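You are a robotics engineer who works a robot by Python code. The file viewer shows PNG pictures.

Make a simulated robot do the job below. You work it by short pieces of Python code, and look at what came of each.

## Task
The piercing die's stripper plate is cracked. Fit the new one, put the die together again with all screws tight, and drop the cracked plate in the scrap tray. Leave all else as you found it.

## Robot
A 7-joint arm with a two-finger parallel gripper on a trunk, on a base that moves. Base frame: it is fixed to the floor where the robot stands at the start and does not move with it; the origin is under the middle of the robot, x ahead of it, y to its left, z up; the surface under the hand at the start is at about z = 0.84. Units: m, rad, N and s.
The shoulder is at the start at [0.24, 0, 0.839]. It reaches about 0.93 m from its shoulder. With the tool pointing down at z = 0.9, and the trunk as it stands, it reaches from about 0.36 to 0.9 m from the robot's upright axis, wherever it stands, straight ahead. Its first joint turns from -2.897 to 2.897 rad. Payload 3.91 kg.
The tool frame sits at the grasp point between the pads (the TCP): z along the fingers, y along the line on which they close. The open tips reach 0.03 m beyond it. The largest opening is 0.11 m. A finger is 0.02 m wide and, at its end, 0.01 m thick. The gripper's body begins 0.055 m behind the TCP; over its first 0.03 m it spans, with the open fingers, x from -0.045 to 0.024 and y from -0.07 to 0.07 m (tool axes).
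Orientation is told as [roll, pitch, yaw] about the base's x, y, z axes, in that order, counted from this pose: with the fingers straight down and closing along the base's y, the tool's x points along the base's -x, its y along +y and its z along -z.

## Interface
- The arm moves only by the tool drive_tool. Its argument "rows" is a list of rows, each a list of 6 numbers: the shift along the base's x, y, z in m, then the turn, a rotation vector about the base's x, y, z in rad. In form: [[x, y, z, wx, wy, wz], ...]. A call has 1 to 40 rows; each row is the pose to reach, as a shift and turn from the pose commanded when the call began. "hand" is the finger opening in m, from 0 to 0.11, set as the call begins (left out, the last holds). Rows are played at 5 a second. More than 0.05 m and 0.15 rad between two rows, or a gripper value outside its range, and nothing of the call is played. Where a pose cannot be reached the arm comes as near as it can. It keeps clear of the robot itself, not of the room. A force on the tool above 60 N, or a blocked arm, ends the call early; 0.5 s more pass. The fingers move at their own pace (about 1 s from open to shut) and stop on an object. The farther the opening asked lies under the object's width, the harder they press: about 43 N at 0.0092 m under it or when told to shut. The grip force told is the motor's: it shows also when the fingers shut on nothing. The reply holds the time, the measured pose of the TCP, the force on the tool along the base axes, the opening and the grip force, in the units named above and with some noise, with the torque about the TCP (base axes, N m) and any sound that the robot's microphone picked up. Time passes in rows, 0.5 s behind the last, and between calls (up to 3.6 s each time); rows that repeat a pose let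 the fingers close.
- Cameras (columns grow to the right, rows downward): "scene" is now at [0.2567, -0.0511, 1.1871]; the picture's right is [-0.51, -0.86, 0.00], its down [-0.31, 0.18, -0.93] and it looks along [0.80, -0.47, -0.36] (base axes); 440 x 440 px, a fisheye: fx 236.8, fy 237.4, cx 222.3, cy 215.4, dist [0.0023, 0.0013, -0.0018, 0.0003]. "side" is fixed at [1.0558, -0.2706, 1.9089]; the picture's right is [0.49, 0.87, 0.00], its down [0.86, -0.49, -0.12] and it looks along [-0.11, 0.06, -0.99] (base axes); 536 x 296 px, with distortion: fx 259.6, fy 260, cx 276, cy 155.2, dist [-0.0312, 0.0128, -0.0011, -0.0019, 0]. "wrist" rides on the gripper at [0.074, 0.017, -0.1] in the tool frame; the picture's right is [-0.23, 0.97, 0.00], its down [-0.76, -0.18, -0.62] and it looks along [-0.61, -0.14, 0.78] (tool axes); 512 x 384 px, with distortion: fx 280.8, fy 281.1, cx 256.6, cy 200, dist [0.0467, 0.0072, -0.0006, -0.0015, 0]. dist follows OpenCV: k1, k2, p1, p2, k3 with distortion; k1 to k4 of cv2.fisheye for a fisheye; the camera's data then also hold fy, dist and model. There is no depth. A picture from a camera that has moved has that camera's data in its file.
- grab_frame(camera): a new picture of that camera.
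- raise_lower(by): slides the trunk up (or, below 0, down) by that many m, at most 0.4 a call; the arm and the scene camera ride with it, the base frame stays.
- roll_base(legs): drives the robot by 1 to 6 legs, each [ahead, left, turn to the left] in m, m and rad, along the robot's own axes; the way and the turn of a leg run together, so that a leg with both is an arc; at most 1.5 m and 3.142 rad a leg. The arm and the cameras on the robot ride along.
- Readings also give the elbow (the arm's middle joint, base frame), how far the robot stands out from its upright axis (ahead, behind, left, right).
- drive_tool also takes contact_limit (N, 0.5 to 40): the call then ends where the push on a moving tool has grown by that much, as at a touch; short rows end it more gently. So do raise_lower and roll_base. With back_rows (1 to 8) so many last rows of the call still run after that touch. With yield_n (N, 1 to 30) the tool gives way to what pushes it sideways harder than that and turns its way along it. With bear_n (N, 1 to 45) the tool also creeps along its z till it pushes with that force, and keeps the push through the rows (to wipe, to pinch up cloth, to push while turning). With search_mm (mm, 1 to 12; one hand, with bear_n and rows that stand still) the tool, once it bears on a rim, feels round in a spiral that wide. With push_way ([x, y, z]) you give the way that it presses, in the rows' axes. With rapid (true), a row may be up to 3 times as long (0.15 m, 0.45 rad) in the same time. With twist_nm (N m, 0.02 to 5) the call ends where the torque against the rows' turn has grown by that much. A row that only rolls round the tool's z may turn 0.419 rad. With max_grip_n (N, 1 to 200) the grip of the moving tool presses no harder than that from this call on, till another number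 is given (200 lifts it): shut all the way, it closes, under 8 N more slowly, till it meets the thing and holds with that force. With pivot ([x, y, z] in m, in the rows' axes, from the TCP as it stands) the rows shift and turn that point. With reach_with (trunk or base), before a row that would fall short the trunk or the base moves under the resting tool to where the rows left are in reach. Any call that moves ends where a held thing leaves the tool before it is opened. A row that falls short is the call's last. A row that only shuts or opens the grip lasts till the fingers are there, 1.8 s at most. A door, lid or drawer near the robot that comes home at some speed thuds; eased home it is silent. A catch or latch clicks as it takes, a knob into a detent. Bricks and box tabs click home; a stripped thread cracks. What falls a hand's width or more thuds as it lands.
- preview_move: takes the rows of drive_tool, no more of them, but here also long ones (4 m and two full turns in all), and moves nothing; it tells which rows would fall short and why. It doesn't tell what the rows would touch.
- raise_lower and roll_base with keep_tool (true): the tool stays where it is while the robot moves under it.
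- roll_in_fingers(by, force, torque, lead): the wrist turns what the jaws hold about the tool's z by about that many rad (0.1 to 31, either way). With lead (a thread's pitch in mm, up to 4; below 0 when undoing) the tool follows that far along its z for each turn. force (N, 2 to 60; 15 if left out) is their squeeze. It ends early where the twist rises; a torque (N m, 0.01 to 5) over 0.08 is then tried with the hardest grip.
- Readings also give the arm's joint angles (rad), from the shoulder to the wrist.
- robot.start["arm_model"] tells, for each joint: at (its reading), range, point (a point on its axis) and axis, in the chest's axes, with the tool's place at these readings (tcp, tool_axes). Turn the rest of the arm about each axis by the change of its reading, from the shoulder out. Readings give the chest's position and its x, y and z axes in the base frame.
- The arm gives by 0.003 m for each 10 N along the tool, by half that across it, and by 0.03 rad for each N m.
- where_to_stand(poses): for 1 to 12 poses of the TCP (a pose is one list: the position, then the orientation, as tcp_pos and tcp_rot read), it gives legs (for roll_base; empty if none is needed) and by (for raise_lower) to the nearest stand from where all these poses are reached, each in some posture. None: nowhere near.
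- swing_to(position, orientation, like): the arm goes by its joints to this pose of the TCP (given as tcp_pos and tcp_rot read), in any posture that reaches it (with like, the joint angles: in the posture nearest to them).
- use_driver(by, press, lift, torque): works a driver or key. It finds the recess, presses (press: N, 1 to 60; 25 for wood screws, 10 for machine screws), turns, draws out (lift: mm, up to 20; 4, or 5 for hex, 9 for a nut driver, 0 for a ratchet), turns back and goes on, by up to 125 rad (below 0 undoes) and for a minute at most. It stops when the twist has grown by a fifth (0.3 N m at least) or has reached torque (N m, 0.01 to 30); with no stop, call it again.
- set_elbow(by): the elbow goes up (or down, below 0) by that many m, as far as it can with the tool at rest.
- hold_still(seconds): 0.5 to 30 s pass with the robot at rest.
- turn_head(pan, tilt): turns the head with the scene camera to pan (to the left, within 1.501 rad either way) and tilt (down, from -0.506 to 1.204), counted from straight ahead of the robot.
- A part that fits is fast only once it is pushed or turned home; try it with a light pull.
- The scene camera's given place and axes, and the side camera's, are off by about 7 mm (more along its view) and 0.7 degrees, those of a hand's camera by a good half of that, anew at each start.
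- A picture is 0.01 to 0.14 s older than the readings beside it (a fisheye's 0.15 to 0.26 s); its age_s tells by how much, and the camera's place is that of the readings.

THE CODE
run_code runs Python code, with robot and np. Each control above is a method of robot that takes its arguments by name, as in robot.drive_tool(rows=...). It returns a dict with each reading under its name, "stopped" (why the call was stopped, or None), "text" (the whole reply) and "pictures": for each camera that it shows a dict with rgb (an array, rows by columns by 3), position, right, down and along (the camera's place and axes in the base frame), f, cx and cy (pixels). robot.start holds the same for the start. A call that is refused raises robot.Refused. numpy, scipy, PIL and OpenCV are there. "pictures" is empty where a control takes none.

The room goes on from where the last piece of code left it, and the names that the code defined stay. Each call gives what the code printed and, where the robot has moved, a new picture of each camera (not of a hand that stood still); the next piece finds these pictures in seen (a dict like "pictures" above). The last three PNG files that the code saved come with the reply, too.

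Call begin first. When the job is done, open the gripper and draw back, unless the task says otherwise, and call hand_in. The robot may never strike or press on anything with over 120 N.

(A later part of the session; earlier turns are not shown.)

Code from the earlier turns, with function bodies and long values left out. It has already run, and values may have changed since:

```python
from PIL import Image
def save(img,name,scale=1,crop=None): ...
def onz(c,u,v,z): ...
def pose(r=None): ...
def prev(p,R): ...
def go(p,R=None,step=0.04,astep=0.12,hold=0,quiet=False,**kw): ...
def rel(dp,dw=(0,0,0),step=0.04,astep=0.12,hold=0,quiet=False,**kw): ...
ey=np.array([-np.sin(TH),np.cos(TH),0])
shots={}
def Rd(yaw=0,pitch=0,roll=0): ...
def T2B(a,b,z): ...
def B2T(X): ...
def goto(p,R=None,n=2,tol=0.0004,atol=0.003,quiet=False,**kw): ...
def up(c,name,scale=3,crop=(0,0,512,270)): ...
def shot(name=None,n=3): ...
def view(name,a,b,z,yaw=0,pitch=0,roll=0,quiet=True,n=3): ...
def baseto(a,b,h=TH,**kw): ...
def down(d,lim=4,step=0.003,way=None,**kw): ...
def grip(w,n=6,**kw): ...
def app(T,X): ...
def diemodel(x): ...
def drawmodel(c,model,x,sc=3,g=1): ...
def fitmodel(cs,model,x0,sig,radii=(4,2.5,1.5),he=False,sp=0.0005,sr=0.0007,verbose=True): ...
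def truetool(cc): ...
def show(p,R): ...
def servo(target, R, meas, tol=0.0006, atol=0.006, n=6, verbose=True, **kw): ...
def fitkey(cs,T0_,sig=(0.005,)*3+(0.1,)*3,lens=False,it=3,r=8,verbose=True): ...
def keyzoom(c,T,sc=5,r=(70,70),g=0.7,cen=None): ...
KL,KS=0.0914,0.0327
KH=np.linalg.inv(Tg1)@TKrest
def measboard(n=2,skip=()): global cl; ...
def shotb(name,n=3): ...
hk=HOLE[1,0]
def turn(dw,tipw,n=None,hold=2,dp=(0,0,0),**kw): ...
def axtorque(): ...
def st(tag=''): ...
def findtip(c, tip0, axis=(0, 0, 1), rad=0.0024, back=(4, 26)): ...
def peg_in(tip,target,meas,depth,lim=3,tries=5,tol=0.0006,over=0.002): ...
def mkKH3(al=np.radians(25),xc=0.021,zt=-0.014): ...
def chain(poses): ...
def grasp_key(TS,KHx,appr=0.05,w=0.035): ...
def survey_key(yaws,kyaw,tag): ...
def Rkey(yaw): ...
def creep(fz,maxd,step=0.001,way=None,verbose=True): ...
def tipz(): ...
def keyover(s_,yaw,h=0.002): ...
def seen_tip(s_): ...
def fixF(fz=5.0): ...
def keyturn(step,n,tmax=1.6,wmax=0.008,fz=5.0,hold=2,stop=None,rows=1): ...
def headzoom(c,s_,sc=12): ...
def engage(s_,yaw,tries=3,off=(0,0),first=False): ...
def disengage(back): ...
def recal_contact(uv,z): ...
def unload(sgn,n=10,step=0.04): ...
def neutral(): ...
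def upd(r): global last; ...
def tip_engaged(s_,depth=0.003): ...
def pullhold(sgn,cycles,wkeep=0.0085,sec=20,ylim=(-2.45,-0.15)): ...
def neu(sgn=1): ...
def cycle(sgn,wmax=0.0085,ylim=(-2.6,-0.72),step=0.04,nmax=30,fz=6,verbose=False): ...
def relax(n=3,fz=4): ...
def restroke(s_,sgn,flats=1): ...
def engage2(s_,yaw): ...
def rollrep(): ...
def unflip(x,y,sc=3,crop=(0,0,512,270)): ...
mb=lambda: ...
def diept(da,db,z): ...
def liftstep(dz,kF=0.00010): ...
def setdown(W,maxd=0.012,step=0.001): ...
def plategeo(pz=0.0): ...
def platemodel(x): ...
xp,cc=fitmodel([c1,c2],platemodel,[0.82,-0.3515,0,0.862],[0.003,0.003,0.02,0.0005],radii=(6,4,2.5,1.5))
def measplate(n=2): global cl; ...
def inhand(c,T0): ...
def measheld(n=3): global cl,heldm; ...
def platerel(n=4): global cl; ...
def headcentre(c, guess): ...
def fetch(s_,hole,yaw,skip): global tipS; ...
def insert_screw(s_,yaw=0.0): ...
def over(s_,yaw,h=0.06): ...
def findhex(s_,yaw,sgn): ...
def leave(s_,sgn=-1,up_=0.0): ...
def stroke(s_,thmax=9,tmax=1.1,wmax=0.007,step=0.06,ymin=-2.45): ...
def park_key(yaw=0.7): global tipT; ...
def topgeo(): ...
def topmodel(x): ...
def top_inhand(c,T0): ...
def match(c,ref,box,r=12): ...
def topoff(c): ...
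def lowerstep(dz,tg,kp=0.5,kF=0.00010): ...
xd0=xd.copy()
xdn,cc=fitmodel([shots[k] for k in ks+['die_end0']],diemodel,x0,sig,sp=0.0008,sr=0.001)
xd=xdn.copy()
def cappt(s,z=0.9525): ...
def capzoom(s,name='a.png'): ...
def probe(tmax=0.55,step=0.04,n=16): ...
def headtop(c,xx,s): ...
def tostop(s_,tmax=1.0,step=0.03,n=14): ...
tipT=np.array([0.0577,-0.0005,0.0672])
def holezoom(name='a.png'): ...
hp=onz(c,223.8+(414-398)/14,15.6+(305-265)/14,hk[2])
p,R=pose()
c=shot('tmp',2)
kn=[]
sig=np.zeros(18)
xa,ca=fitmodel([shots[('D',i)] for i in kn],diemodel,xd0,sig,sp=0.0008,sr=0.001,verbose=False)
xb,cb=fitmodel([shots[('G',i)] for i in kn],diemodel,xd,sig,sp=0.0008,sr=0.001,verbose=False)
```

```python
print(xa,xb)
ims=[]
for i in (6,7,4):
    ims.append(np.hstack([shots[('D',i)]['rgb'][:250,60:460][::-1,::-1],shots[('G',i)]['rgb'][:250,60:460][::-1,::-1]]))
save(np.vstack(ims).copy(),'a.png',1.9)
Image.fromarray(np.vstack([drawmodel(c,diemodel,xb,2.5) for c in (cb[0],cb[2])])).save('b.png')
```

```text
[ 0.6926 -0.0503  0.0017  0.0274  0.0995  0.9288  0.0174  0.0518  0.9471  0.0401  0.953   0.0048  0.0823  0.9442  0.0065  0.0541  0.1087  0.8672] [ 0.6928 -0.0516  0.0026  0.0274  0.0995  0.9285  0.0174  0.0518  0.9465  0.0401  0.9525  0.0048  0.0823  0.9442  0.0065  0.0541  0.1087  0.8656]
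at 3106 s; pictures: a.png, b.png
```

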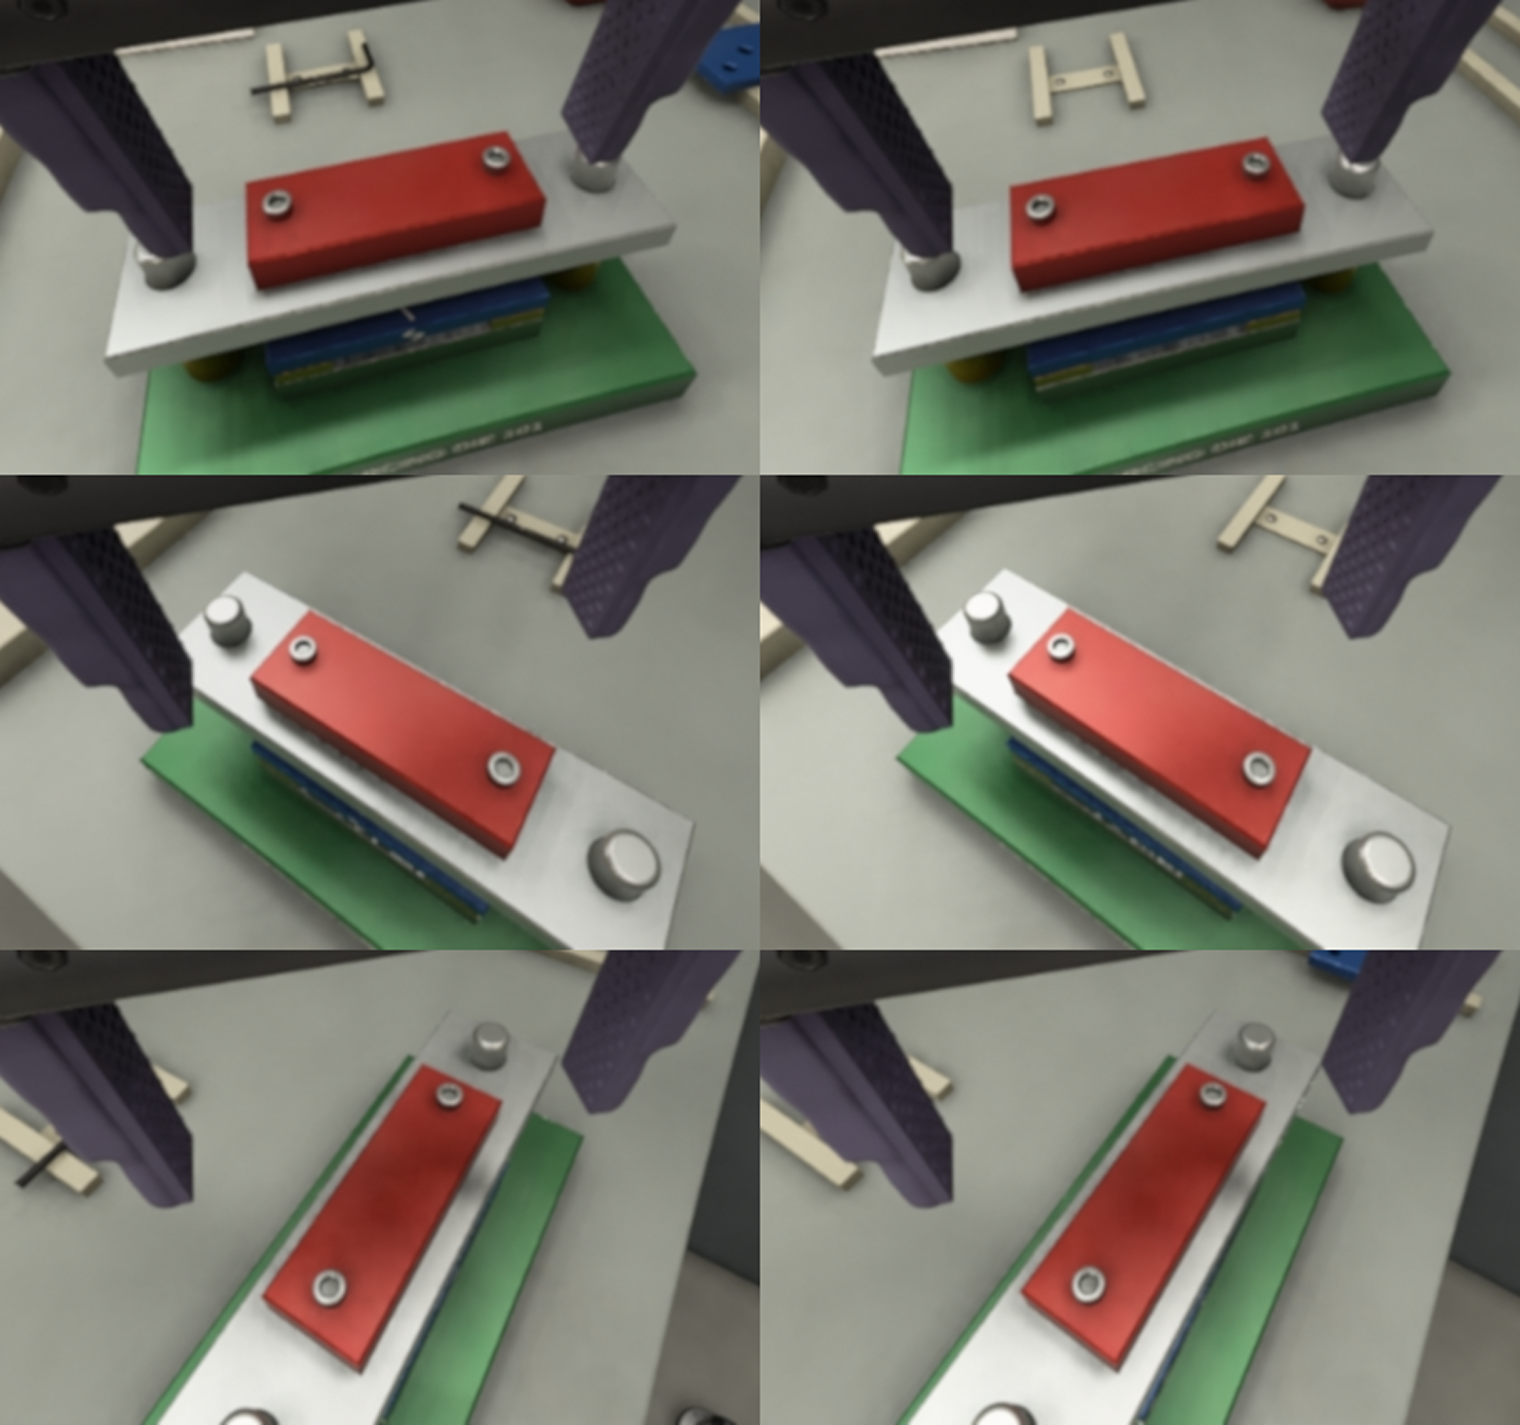

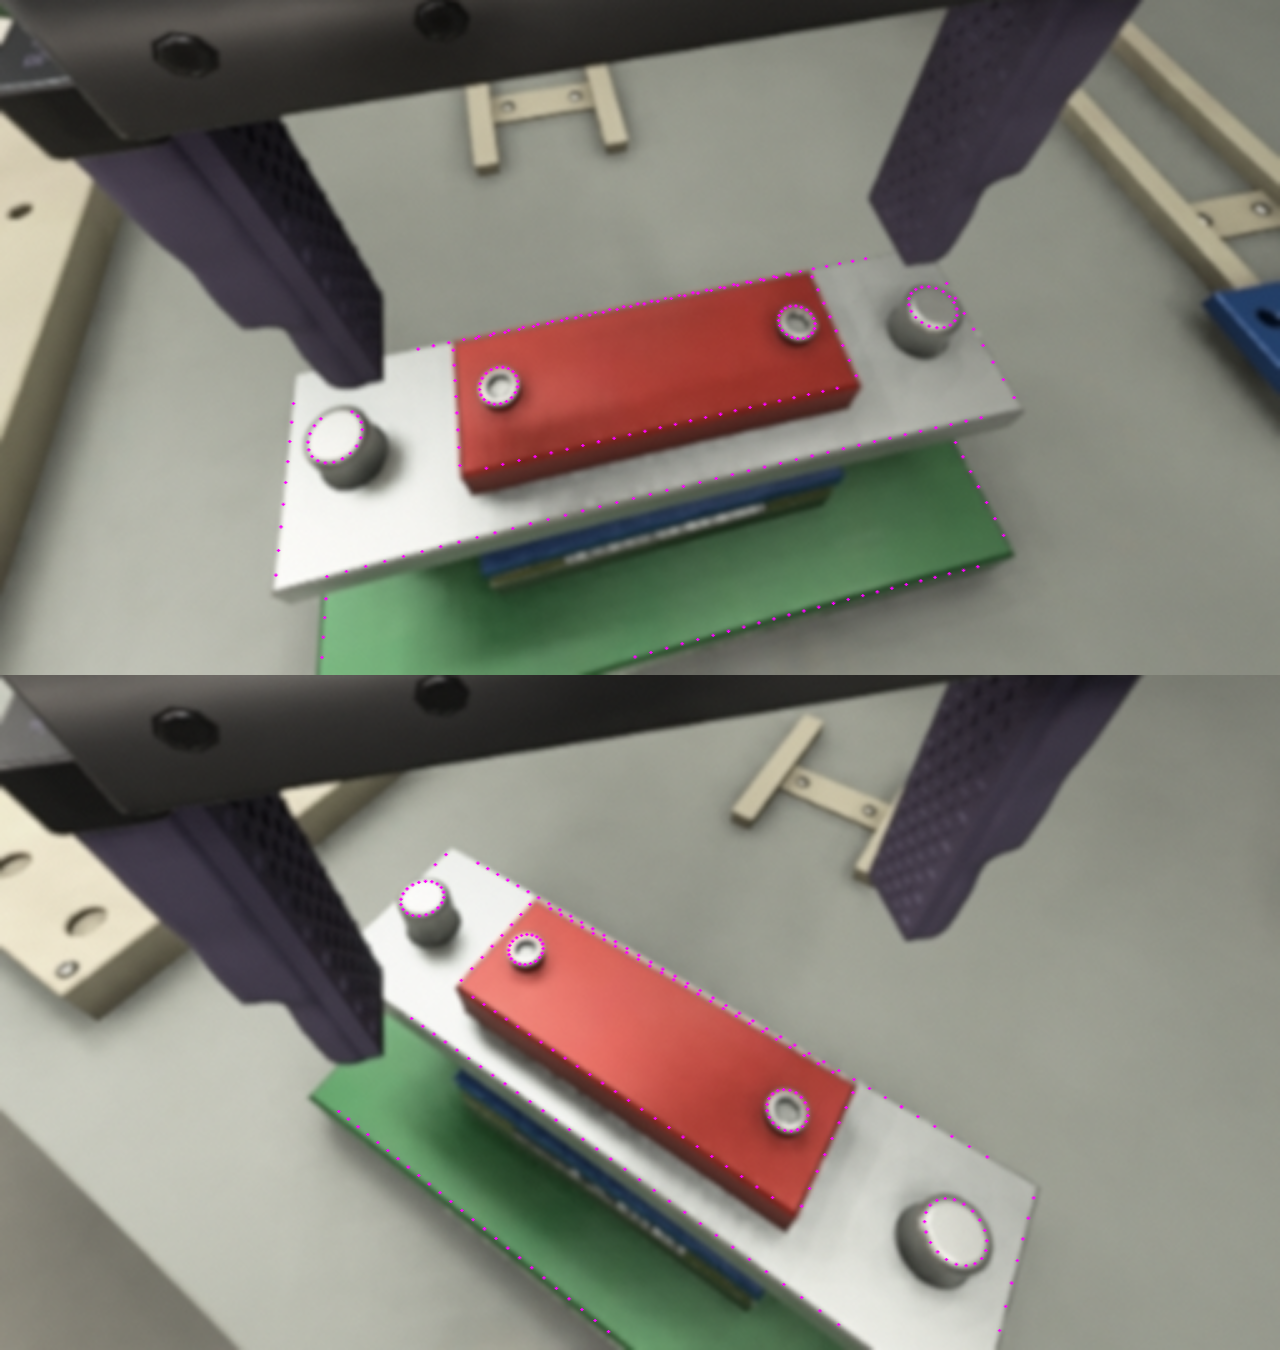

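```python
xd=xb.copy()
go(T2B(0.72,0.0,1.07),Rd(-0.9),quiet=True,hand=0.06)
go(T2B(0.79,0.22,1.07),Rd(-0.9),quiet=True)
TS10=survey_key((-0.9,0.0,0.8),1.94,'S10')
```

```text
seen-read [ 0.9 -0.1 -0.8] 6
   seen-read [-0.4 -0.3  0.2] 5
   seen-read [ 1.2 -1.1 -0.3] 6
key corner [0.8007 0.261  0.9468] long [ 0.0791 -0.1223 -0.9893] short [-0.3722  0.917  -0.1431] len 0.0914 0.0327 n [(36, 1), (42, 1), (34, 0)] w [5.9 5.3 4.8] cost 0.13
tip [0.808  0.2498 0.8564]
at 3115 s; pictures: scene, wrist, side, a.png
```

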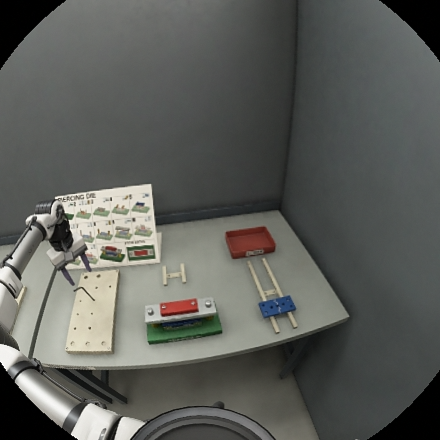

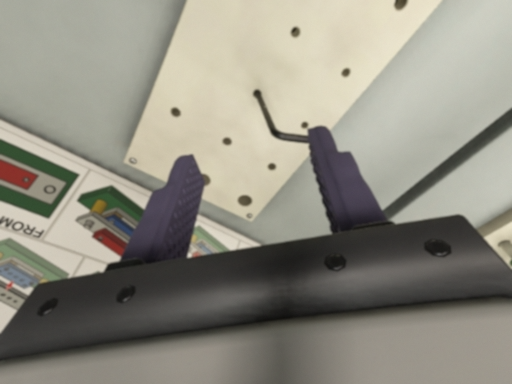

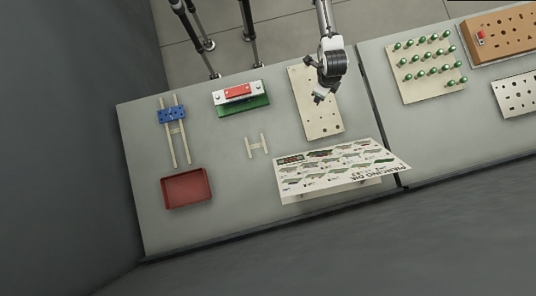

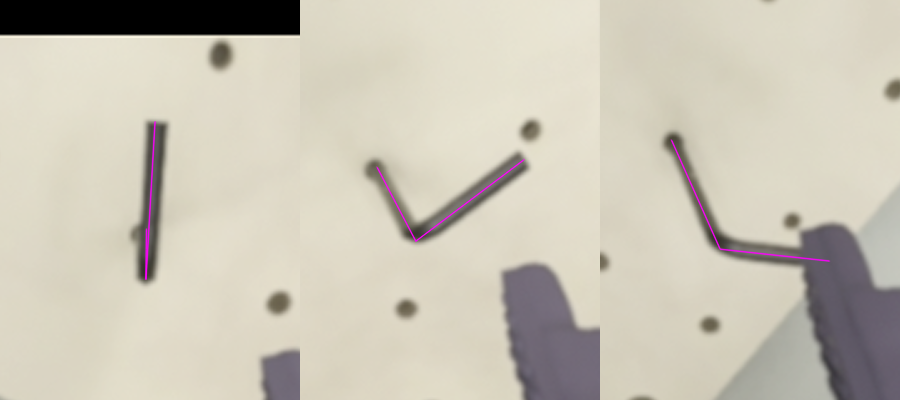

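```python
cs=[shots[('S10',i)] for i in range(3)]
TS10=fitkey(cs,TS10,sig=(0.002,)*3+(0.04,)*3,r=6,it=4);print('tip',B2T(app(TS10,np.array([[0,0,KL]]))[0]))
Image.fromarray(np.hstack([keyzoom(c,TS10,4,(50,60)) for c in cs])).save('b.png')
KH5=KH.copy();KH5[:3,:3]=np.array([[0,-0.7071,0.7071],[1,0,0],[0,0.7071,0.7071]]);KH5[:3,3]=[-0.0269,0,0.0015]
Tg=TS10@np.linalg.inv(KH5);pg,Rg=Tg[:3,3],Tg[:3,:3];print(show(pg,Rg),prev(pg-Rg[:,2]*0.06,Rg),prev(pg,Rg))
go(pg-Rg[:,2]*0.06+[0,0,0.02],Rg,hand=0.035,hold=1,quiet=True)
go(pg-Rg[:,2]*0.04,Rg,hold=3,quiet=True)
shotb(('S10',3));Image.fromarray(keyzoom(cl,TS10,5,(80,80))[::-1,::-1].copy()).save('a.png')
```

```text
key corner [0.8006 0.2609 0.947 ] long [ 0.0835 -0.1192 -0.9893] short [-0.3675  0.9192 -0.1418] len 0.0914 0.0327 n [(42, 1), (42, 1), (34, 0)] w [6.1 5.3 4.8] cost 0.16
tip [0.8082 0.25   0.8566]
[ 0.7835  0.2512  0.9286 -0.2067 -0.808   0.5308] every row is in reach every row is in reach
at 3118 s; pictures: scene, wrist, side, b.png, a.png
```

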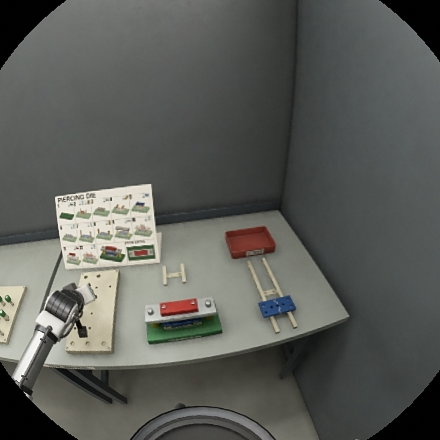

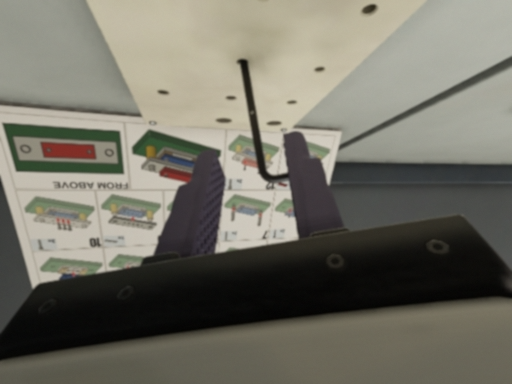

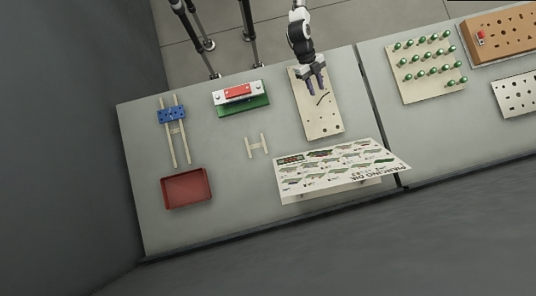

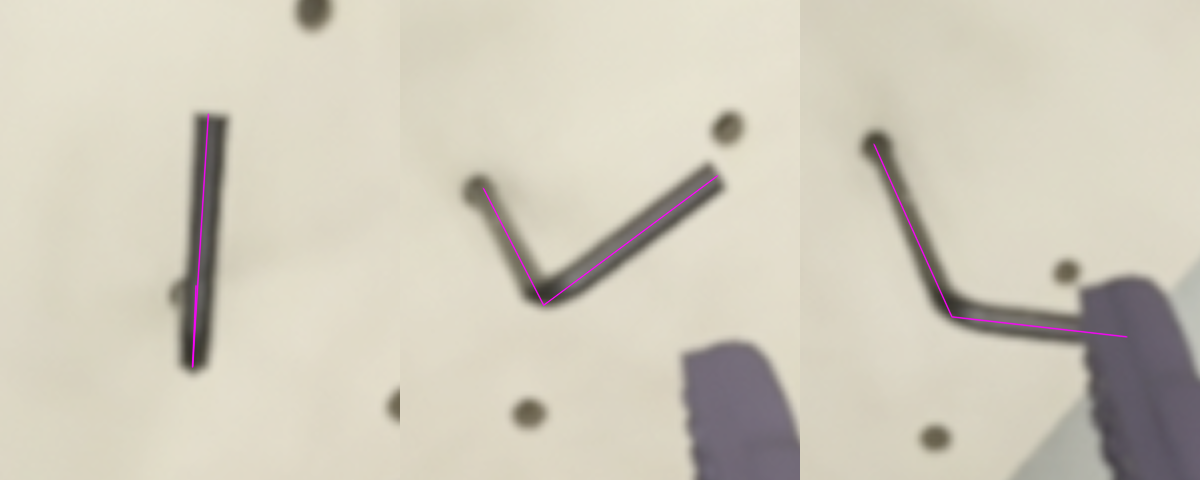

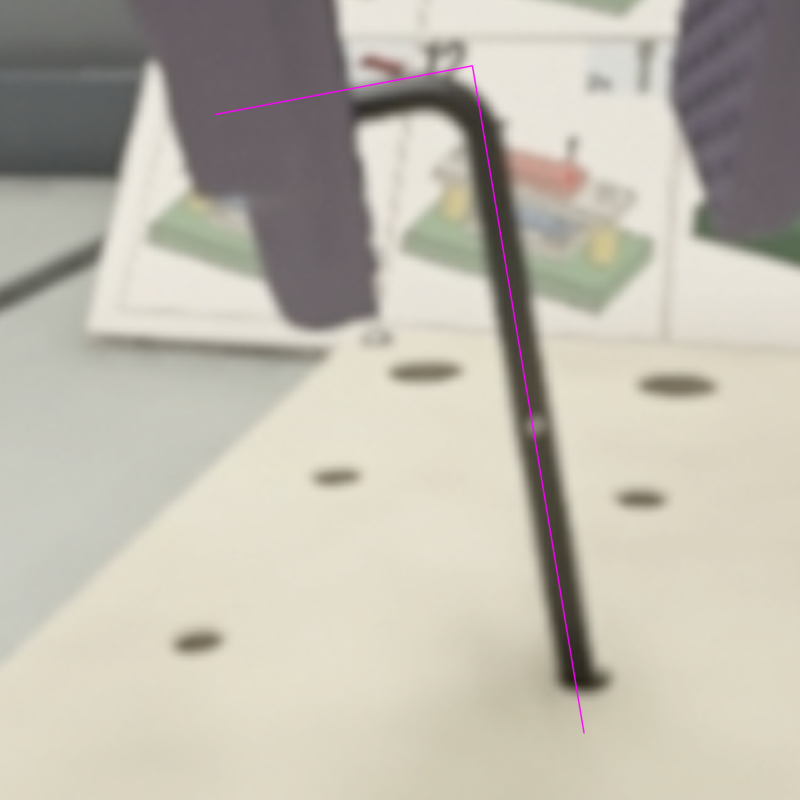

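```python
cs=[shots[('S10',i)] for i in range(4)]
T_=TS10.copy();T_[:3,3]+=T_[:3,2]*0.0024
TS10=fitkey(cs,T_,sig=(0.002,)*3+(0.04,)*3,r=7,it=4);print('tip',B2T(app(TS10,np.array([[0,0,KL]]))[0]))
Image.fromarray(np.hstack([keyzoom(c,TS10,3,(50,70)) for c in cs])).save('b.png')
Tg=TS10@np.linalg.inv(KH5);pg,Rg=Tg[:3,3],Tg[:3,:3];print(show(pg,Rg))
r=go(pg,Rg,step=0.005,hold=2,contact_limit=3,quiet=True);st()
servo(pg,Rg,lambda:measboard(2,skip=(4,)),tol=0.0007,atol=0.008,n=4)
shotb(('S10',4));Image.fromarray(keyzoom(cl,TS10,4,(100,110))[::-1,::-1].copy()).save('a.png')
```

```text
key corner [0.8009 0.261  0.9464] long [ 0.0792 -0.1238 -0.9891] short [-0.3723  0.9168 -0.1445] len 0.0914 0.0327 n [(36, 1), (42, 1), (34, 0), (30, 0)] w [5.9 5.3 4.7 5.1] cost 0.12
tip [0.8081 0.2497 0.8559]
[ 0.7837  0.2511  0.9281 -0.2092 -0.8012  0.5371]
 abz [0.7843 0.2541 0.9269] rpy [-0.213 -0.805  0.543] F [ 0.5  0.2 -0.2] T [ 0.    0.03 -0.01] Tz -0.02 w 0.0348 g 0.0 
   servo err mm [-1.82 -2.58  1.6 ] mrad [-2.5  1.  -3.3]
   servo err mm [1.09 0.64 0.16] mrad [-1.8  1.9 -3.8]
   servo err mm [-0.09 -0.05  0.09] mrad [-1.5  1.6 -3.9]
at 3122 s; pictures: scene, wrist, side, b.png, a.png
```

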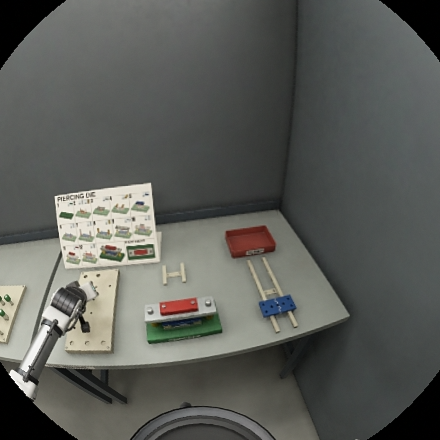

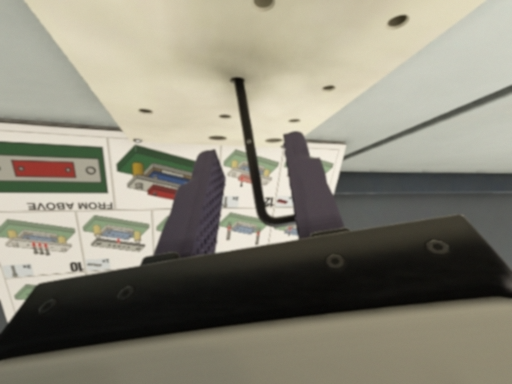

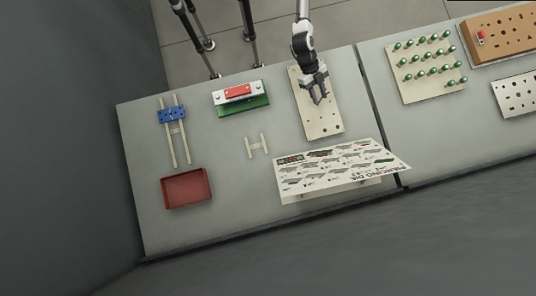

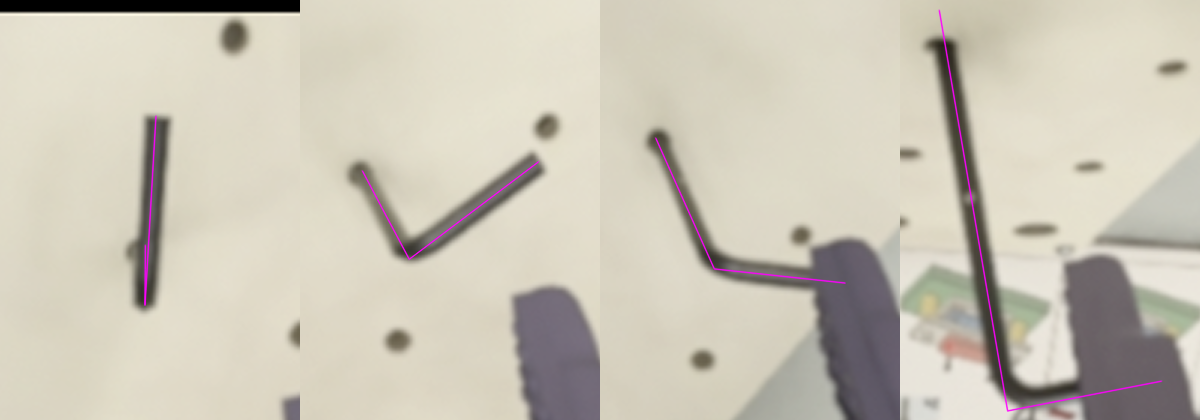

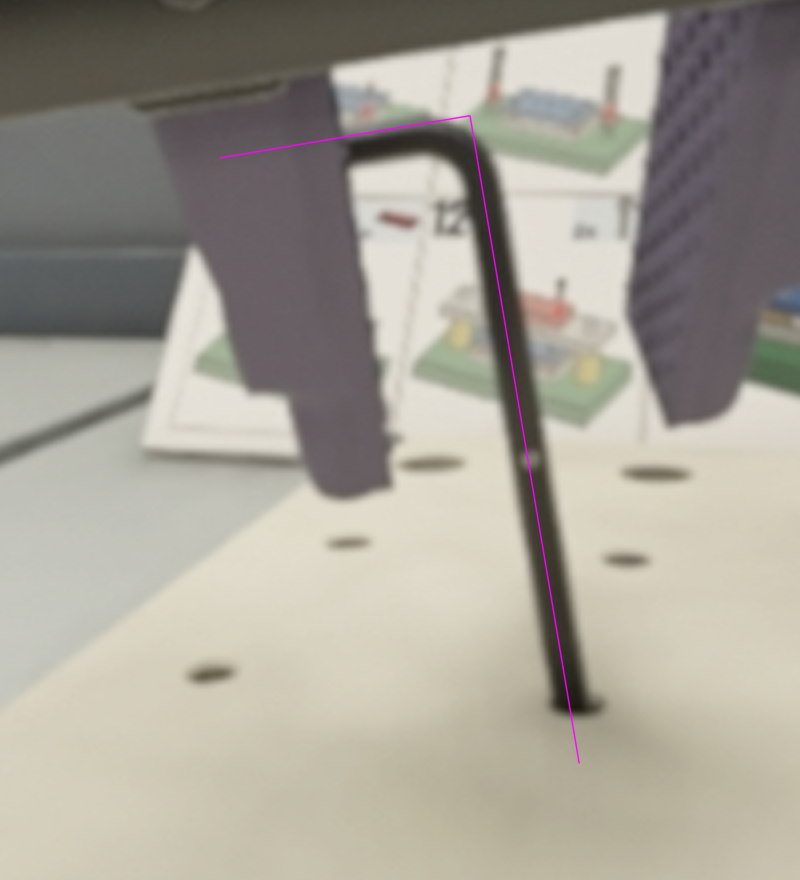

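```python
grip(0.012,3);grip(0.0,6)
c1=shot('kr0',3)
rel(-TS10[:3,2]*0.015,step=0.002,contact_limit=6)
rel([0,0,0.015],step=0.008,hold=3,quiet=True);st()
c2=shot('kr1',3)
save(np.hstack([c['rgb'][:270,170:370][::-1,::-1] for c in (shots['ki0'],c1,c2)]).copy(),'a.png',2.5)
```

```text
t 3123.7 abz [0.7838 0.2529 0.9286] rpy [-0.213 -0.805  0.543] F [ 0.1  0.1 -0.3] T [0.06 0.01 0.  ] w 0.0121 g 0.1 stop None
    mean force: [-0.05, -0.22, 0.14]
t 3125.5 abz [0.7839 0.2528 0.9286] rpy [-0.213 -0.805  0.543] F [ 0.1  0.1 -0.2] T [-0.   -0.03 -0.01] w 0.0044 g 42.9 stop None
    mean force: [0.17, -0.11, -0.12]
t 3127.4 abz [0.7824 0.2537 0.9439] rpy [-0.214 -0.804  0.543] F [0.7 0.2 0.4] T [0.01 0.01 0.  ] w 0.0044 g 42.8 stop None
 abz [0.7834 0.2516 0.9593] rpy [-0.212 -0.806  0.546] F [ 0.1 -0.1 -0.2] T [-0.03  0.03 -0.01] Tz -0.01 w 0.0044 g 42.8
at 3129 s; pictures: scene, wrist, side, a.png
```

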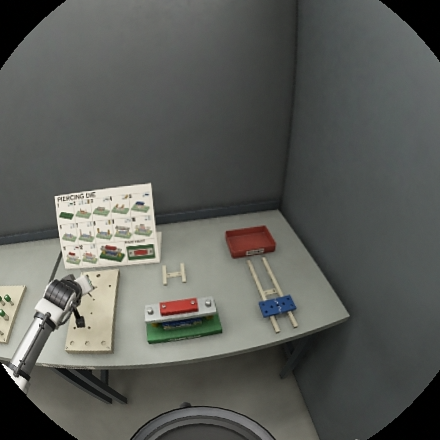

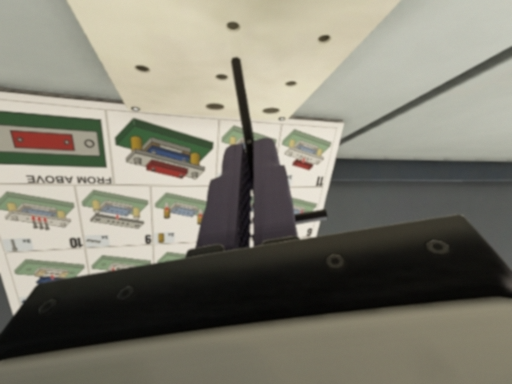

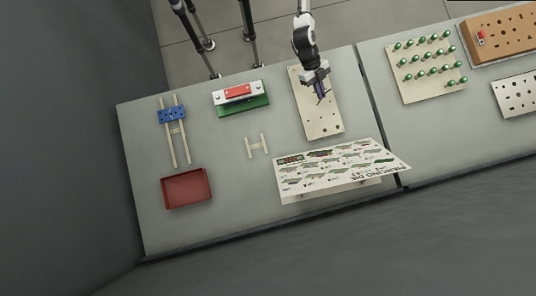

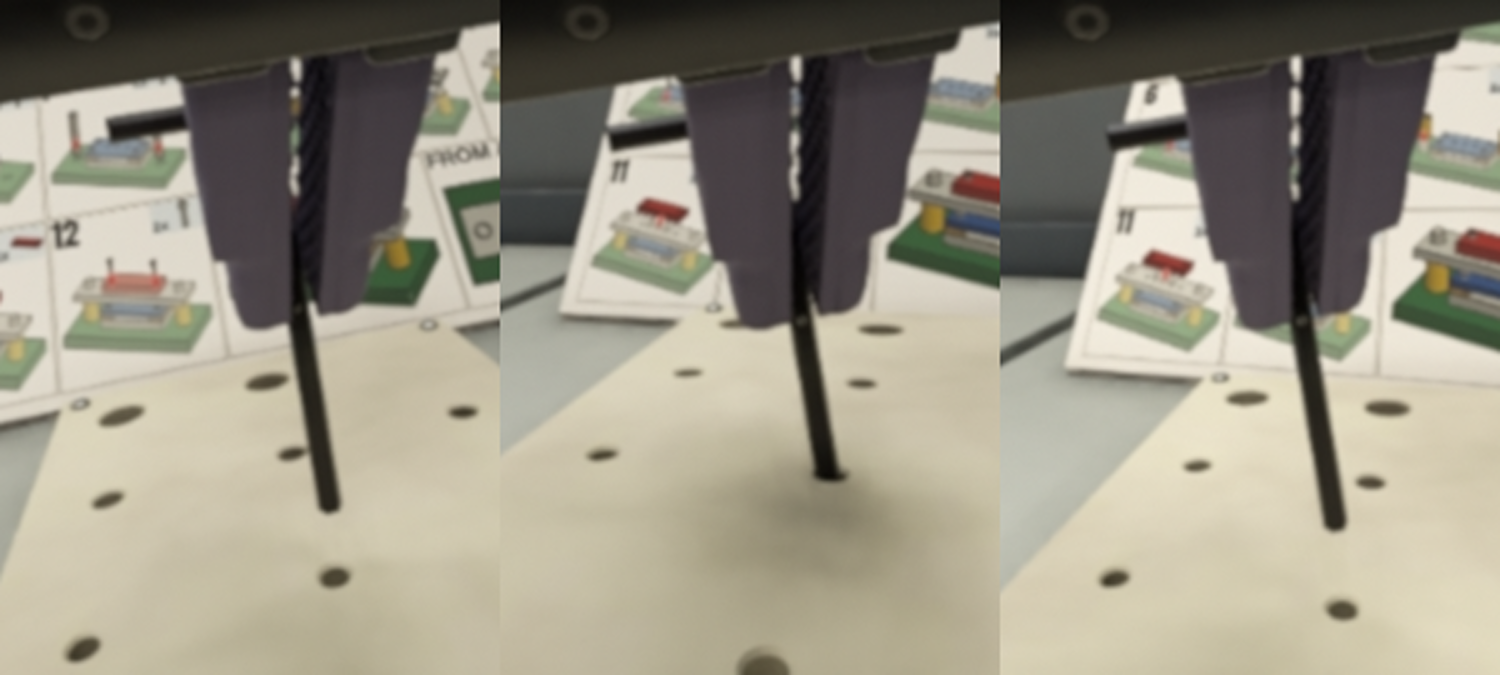

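```python
rel([0,0,0.06],quiet=True)
R1=Rd(0,0);go(T2B(0.80,0.17,1.05),R1,quiet=True)
Rk=Rd(-np.pi/2+0.0295,0.785);pk=T2B(0.8873,-0.0603,0.8748)
go(T2B(0.85,0.0,1.05),Rd(-np.pi/2,0.2),quiet=True)
t=prev(pk+[0,0,0.1],Rk);print(t,prev(pk,Rk));assert 'every row' in t
go(pk+[0,0,0.1],Rk,hold=3);c1=shot('kr2',3)
go(pk+[0,0,0.02],Rk,step=0.02,hold=3,contact_limit=5);c2=shot('kr3',3)
save(np.vstack([np.hstack([c['rgb'][:270,100:420][::-1,::-1] for c in cc_]) for cc_ in ((shots['kg3'],c1),(shots['kg0'],c2))]).copy(),'a.png',2.2)
```

```text
every row is in reach every row is in reach
t 3136.4 abz [ 0.8854 -0.0611  0.9765] rpy [-0.004  0.785 -1.546] F [ 0.4  0.  -0.3] T [-0.02  0.   -0.01] w 0.0044 g 43.5 stop None
    mean force: [0.21, -0.25, -0.47]
t 3140.4 abz [ 0.8874 -0.0573  0.8941] rpy [-0.004  0.784 -1.546] F [ 0.2  0.1 -0.4] T [ 0.03 -0.    0.  ] w 0.0044 g 42.8 stop None
    mean force: [0.24, 0.16, -0.37]
at 3140 s; pictures: scene, wrist, side, a.png
```

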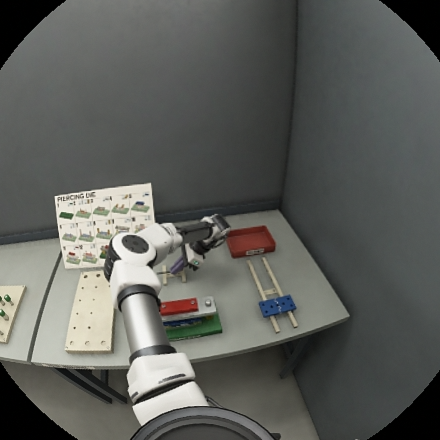

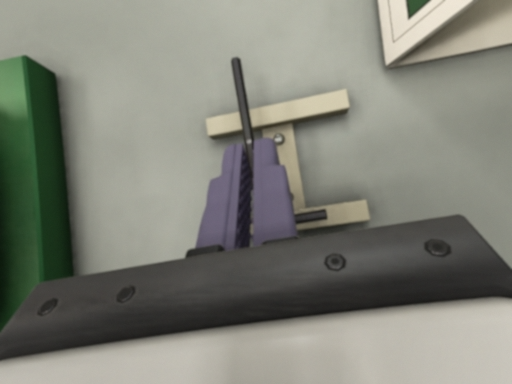

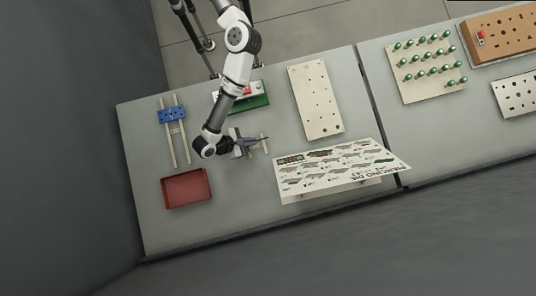

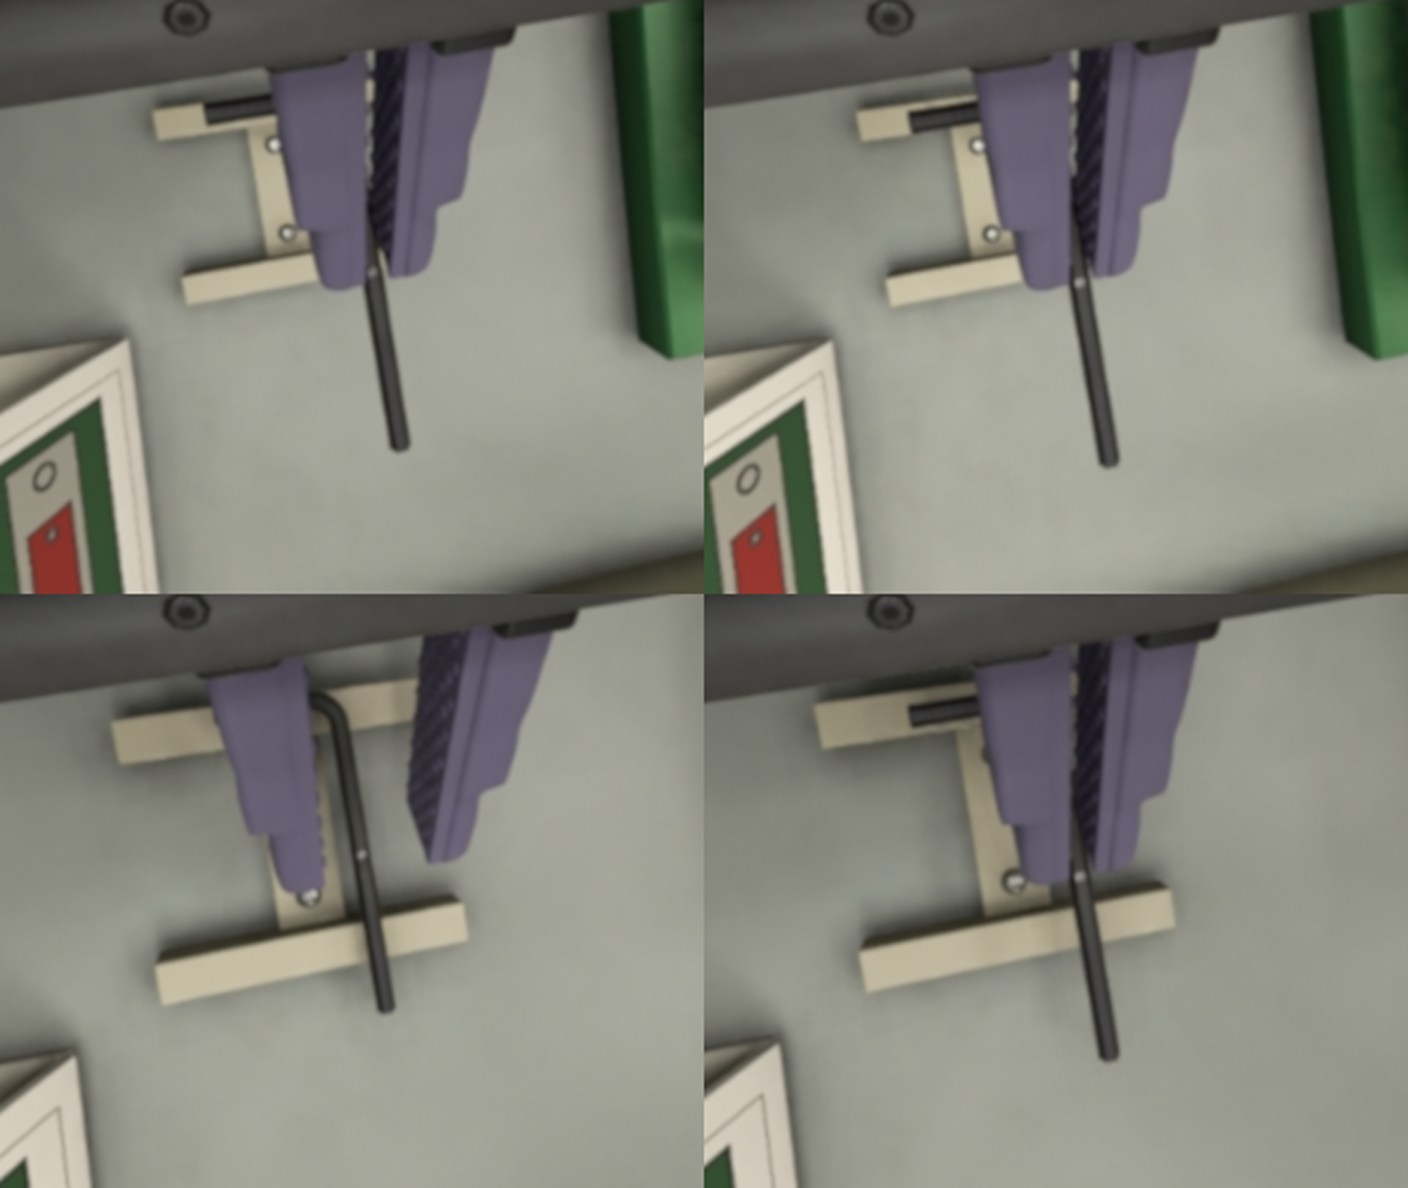

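```python
pk2=T2B(0.8873,-0.0628,0.8748)
goto(pk2+[0,0,0.005],Rk,step=0.005,contact_limit=5,quiet=True);st()
down(0.009,3.5,0.001);upd(robot.hold_still(seconds=0.6));st()
c2=shot('kr4',3)
save(np.hstack([c['rgb'][:270,100:420][::-1,::-1] for c in (shots['kg2'],c2)]).copy(),'a.png',2.3)
```

```text
abz [ 0.8874 -0.0626  0.8813] rpy [-0.002  0.782 -1.545] F [ 0.1  0.1 -0.2] T [ 0.03 -0.01  0.01] Tz 0.02 w 0.0044 g 43.4 
t 3145.6 abz [ 0.887  -0.063   0.8733] rpy [-0.002  0.782 -1.545] F [-0.4  0.1  1.7] T [ 0.   -0.05  0.03] w 0.0044 g 42.8 stop stopped in row 9: the force on the tool changed by as much as was asked; the commanded pose now lies on the row's line, as far along as the tool got
 abz [ 0.8871 -0.0631  0.8733] rpy [-0.002  0.782 -1.545] F [0.1 0.3 0.6] T [-0.04 -0.01 -0.02] Tz -0.01 w 0.0044 g 42.8
at 3146 s; pictures: scene, wrist, side, a.png
```

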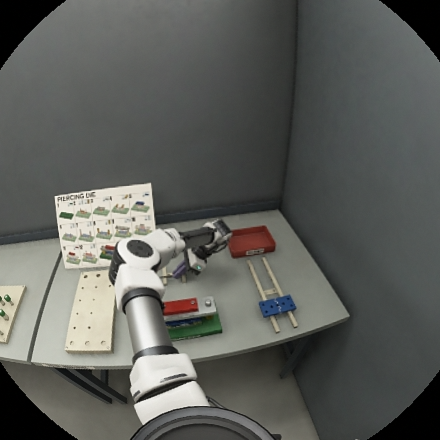

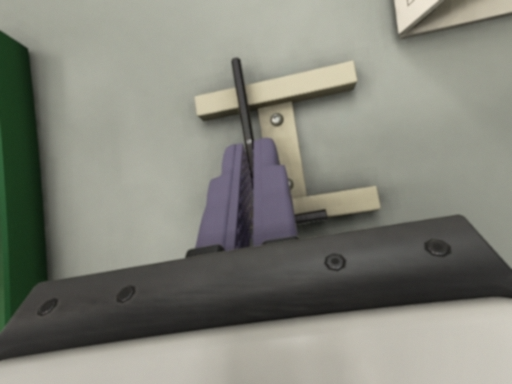

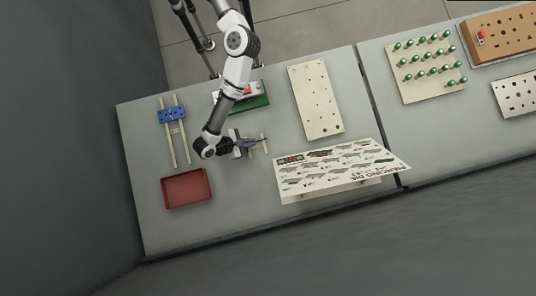

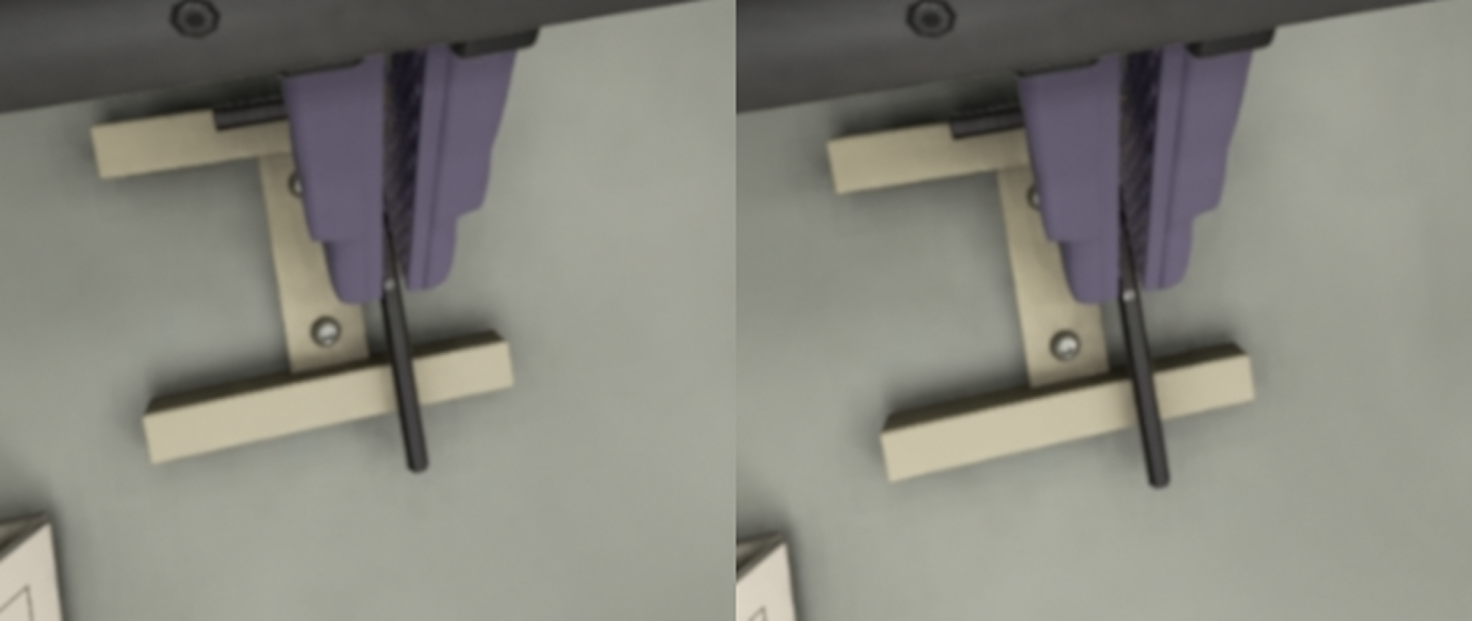

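```python
rel([0,0,0.003],hold=1,quiet=True);rel(ey*0.0027,hold=2,quiet=True)
down(0.005,3.5,0.001);upd(robot.hold_still(seconds=0.6));st()
c1=shot('kr5',2)
grip(0.010,5);grip(0.024,4)
c2=shot('kr6',2)
rel(-pose()[1][:,2]*0.006+[0,0,0.006],step=0.003,contact_limit=4)
rel([0,0,0.03],step=0.008,hold=2,contact_limit=4)
c3=shot('kr7',2)
save(np.hstack([c['rgb'][:270,140:400][::-1,::-1] for c in (c1,c2,c3)]).copy(),'a.png',2)
```

```text
t 3149.2 abz [ 0.8879 -0.06    0.8723] rpy [-0.002  0.782 -1.545] F [-0.   0.1 -0.2] T [-0.02 -0.04 -0.03] w 0.0044 g 43.0 stop stopped in row 5: the force on the tool changed by as much as was asked; the commanded pose now lies on the row's line, as far along as the tool got
 abz [ 0.888  -0.0598  0.8723] rpy [-0.002  0.782 -1.545] F [-0.3 -0.2  0.3] T [-0.01  0.01  0.02] Tz -0.01 w 0.0044 g 43.3 
t 3151.3 abz [ 0.888  -0.0598  0.8722] rpy [-0.002  0.782 -1.545] F [ 0.4 -0.8  0. ] T [ 0.01 -0.01  0.  ] w 0.0092 g 0.1 stop None
    mean force: [-0.28, -0.12, 0.07]
t 3152.7 abz [ 0.888  -0.0598  0.8722] rpy [-0.002  0.782 -1.545] F [0.3 0.2 0. ] T [ 0.   -0.01  0.02] w 0.0242 g 0.0 stop None
    mean force: [0.13, 0.05, -0.11]
t 3153.9 abz [ 0.8874 -0.064   0.8827] rpy [-0.002  0.782 -1.545] F [-0.4  0.4  0.1] T [-0.02  0.03  0.04] w 0.0242 g 0.0 stop None
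t 3155.6 abz [ 0.8867 -0.0639  0.9139] rpy [-0.002  0.782 -1.545] F [ 0.1 -0.2  0.4] T [-0.04 -0.02  0.  ] w 0.0242 g 0.1 stop None
    mean force: [0.15, 0.19, -0.05]
at 3156 s; pictures: scene, wrist, side, a.png
```

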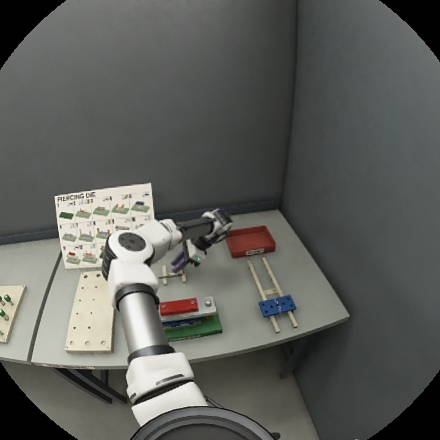

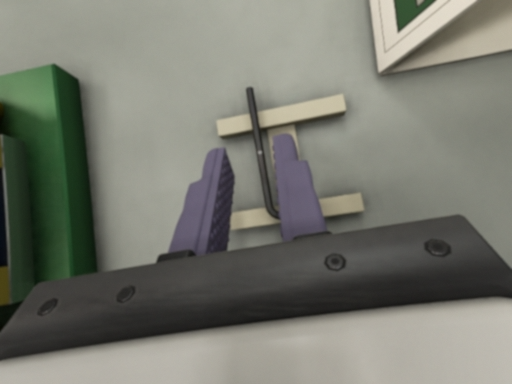

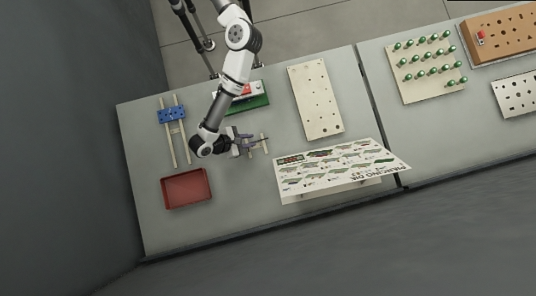

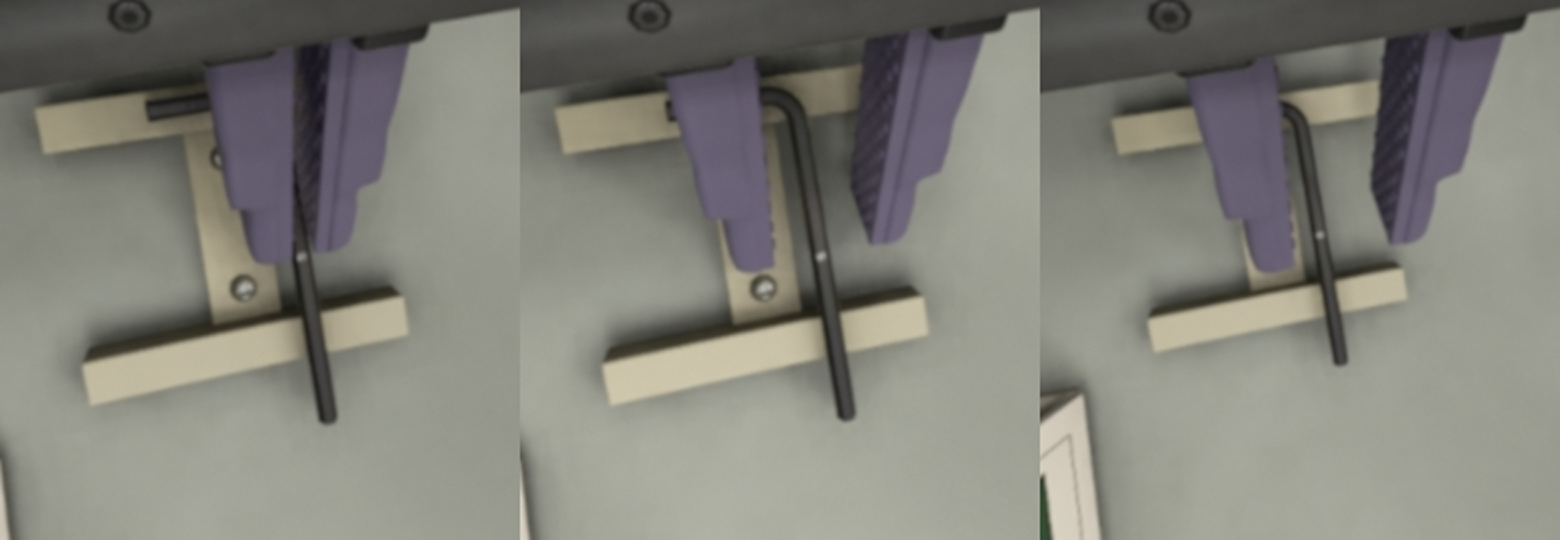

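```python
rel([0,0,0.10],quiet=True)
go(T2B(0.80,-0.15,1.06),Rd(-np.pi/2),quiet=True,hand=0.09)
baseto(0.1208,-0.1357)
print(xp)
c=view('op1',0.6825,-0.35,0.99,-np.pi/2,0)
up(c,'a.png',2.5)
```

```text
time_s: 3160.3
tcp_pos: [0.7841, -0.4203, 1.0594]
tcp_rot: [-0.002, -0.001, -1.821]
contact_force: [0.7, 0.3, 0.5]
torque: [-0.02, -0.01, 0.0]
width: 0.0896
grip_force: 0.1
joint angles: [-0.733, 1.836, 1.545, 1.724, -1.84, -1.557, 0.578]
elbow: [0.6358, -0.0891, 1.2605]
trunk travel left (down, up): [-0.68, 0.003]
robot x, y, heading: [0.0799, -0.159, -0.254]
stands out: [0.806, 0.34, 0.34, 0.34]
chest position: [0.2164, -0.1953, 1.1646]
chest axes: [[0.9682, -0.2501, 0.0004], [0.2501, 0.9682, -0.0002], [-0.0003, 0.0003, 1.0]]
head pan, tilt: [-0.201, 0.602]
base in table frame [ 0.1169 -0.1341  0.    ] -0.002672587712816532
[ 0.8204 -0.3512  0.0078  0.8624]
at 3162 s; pictures: scene, wrist, side, a.png
```

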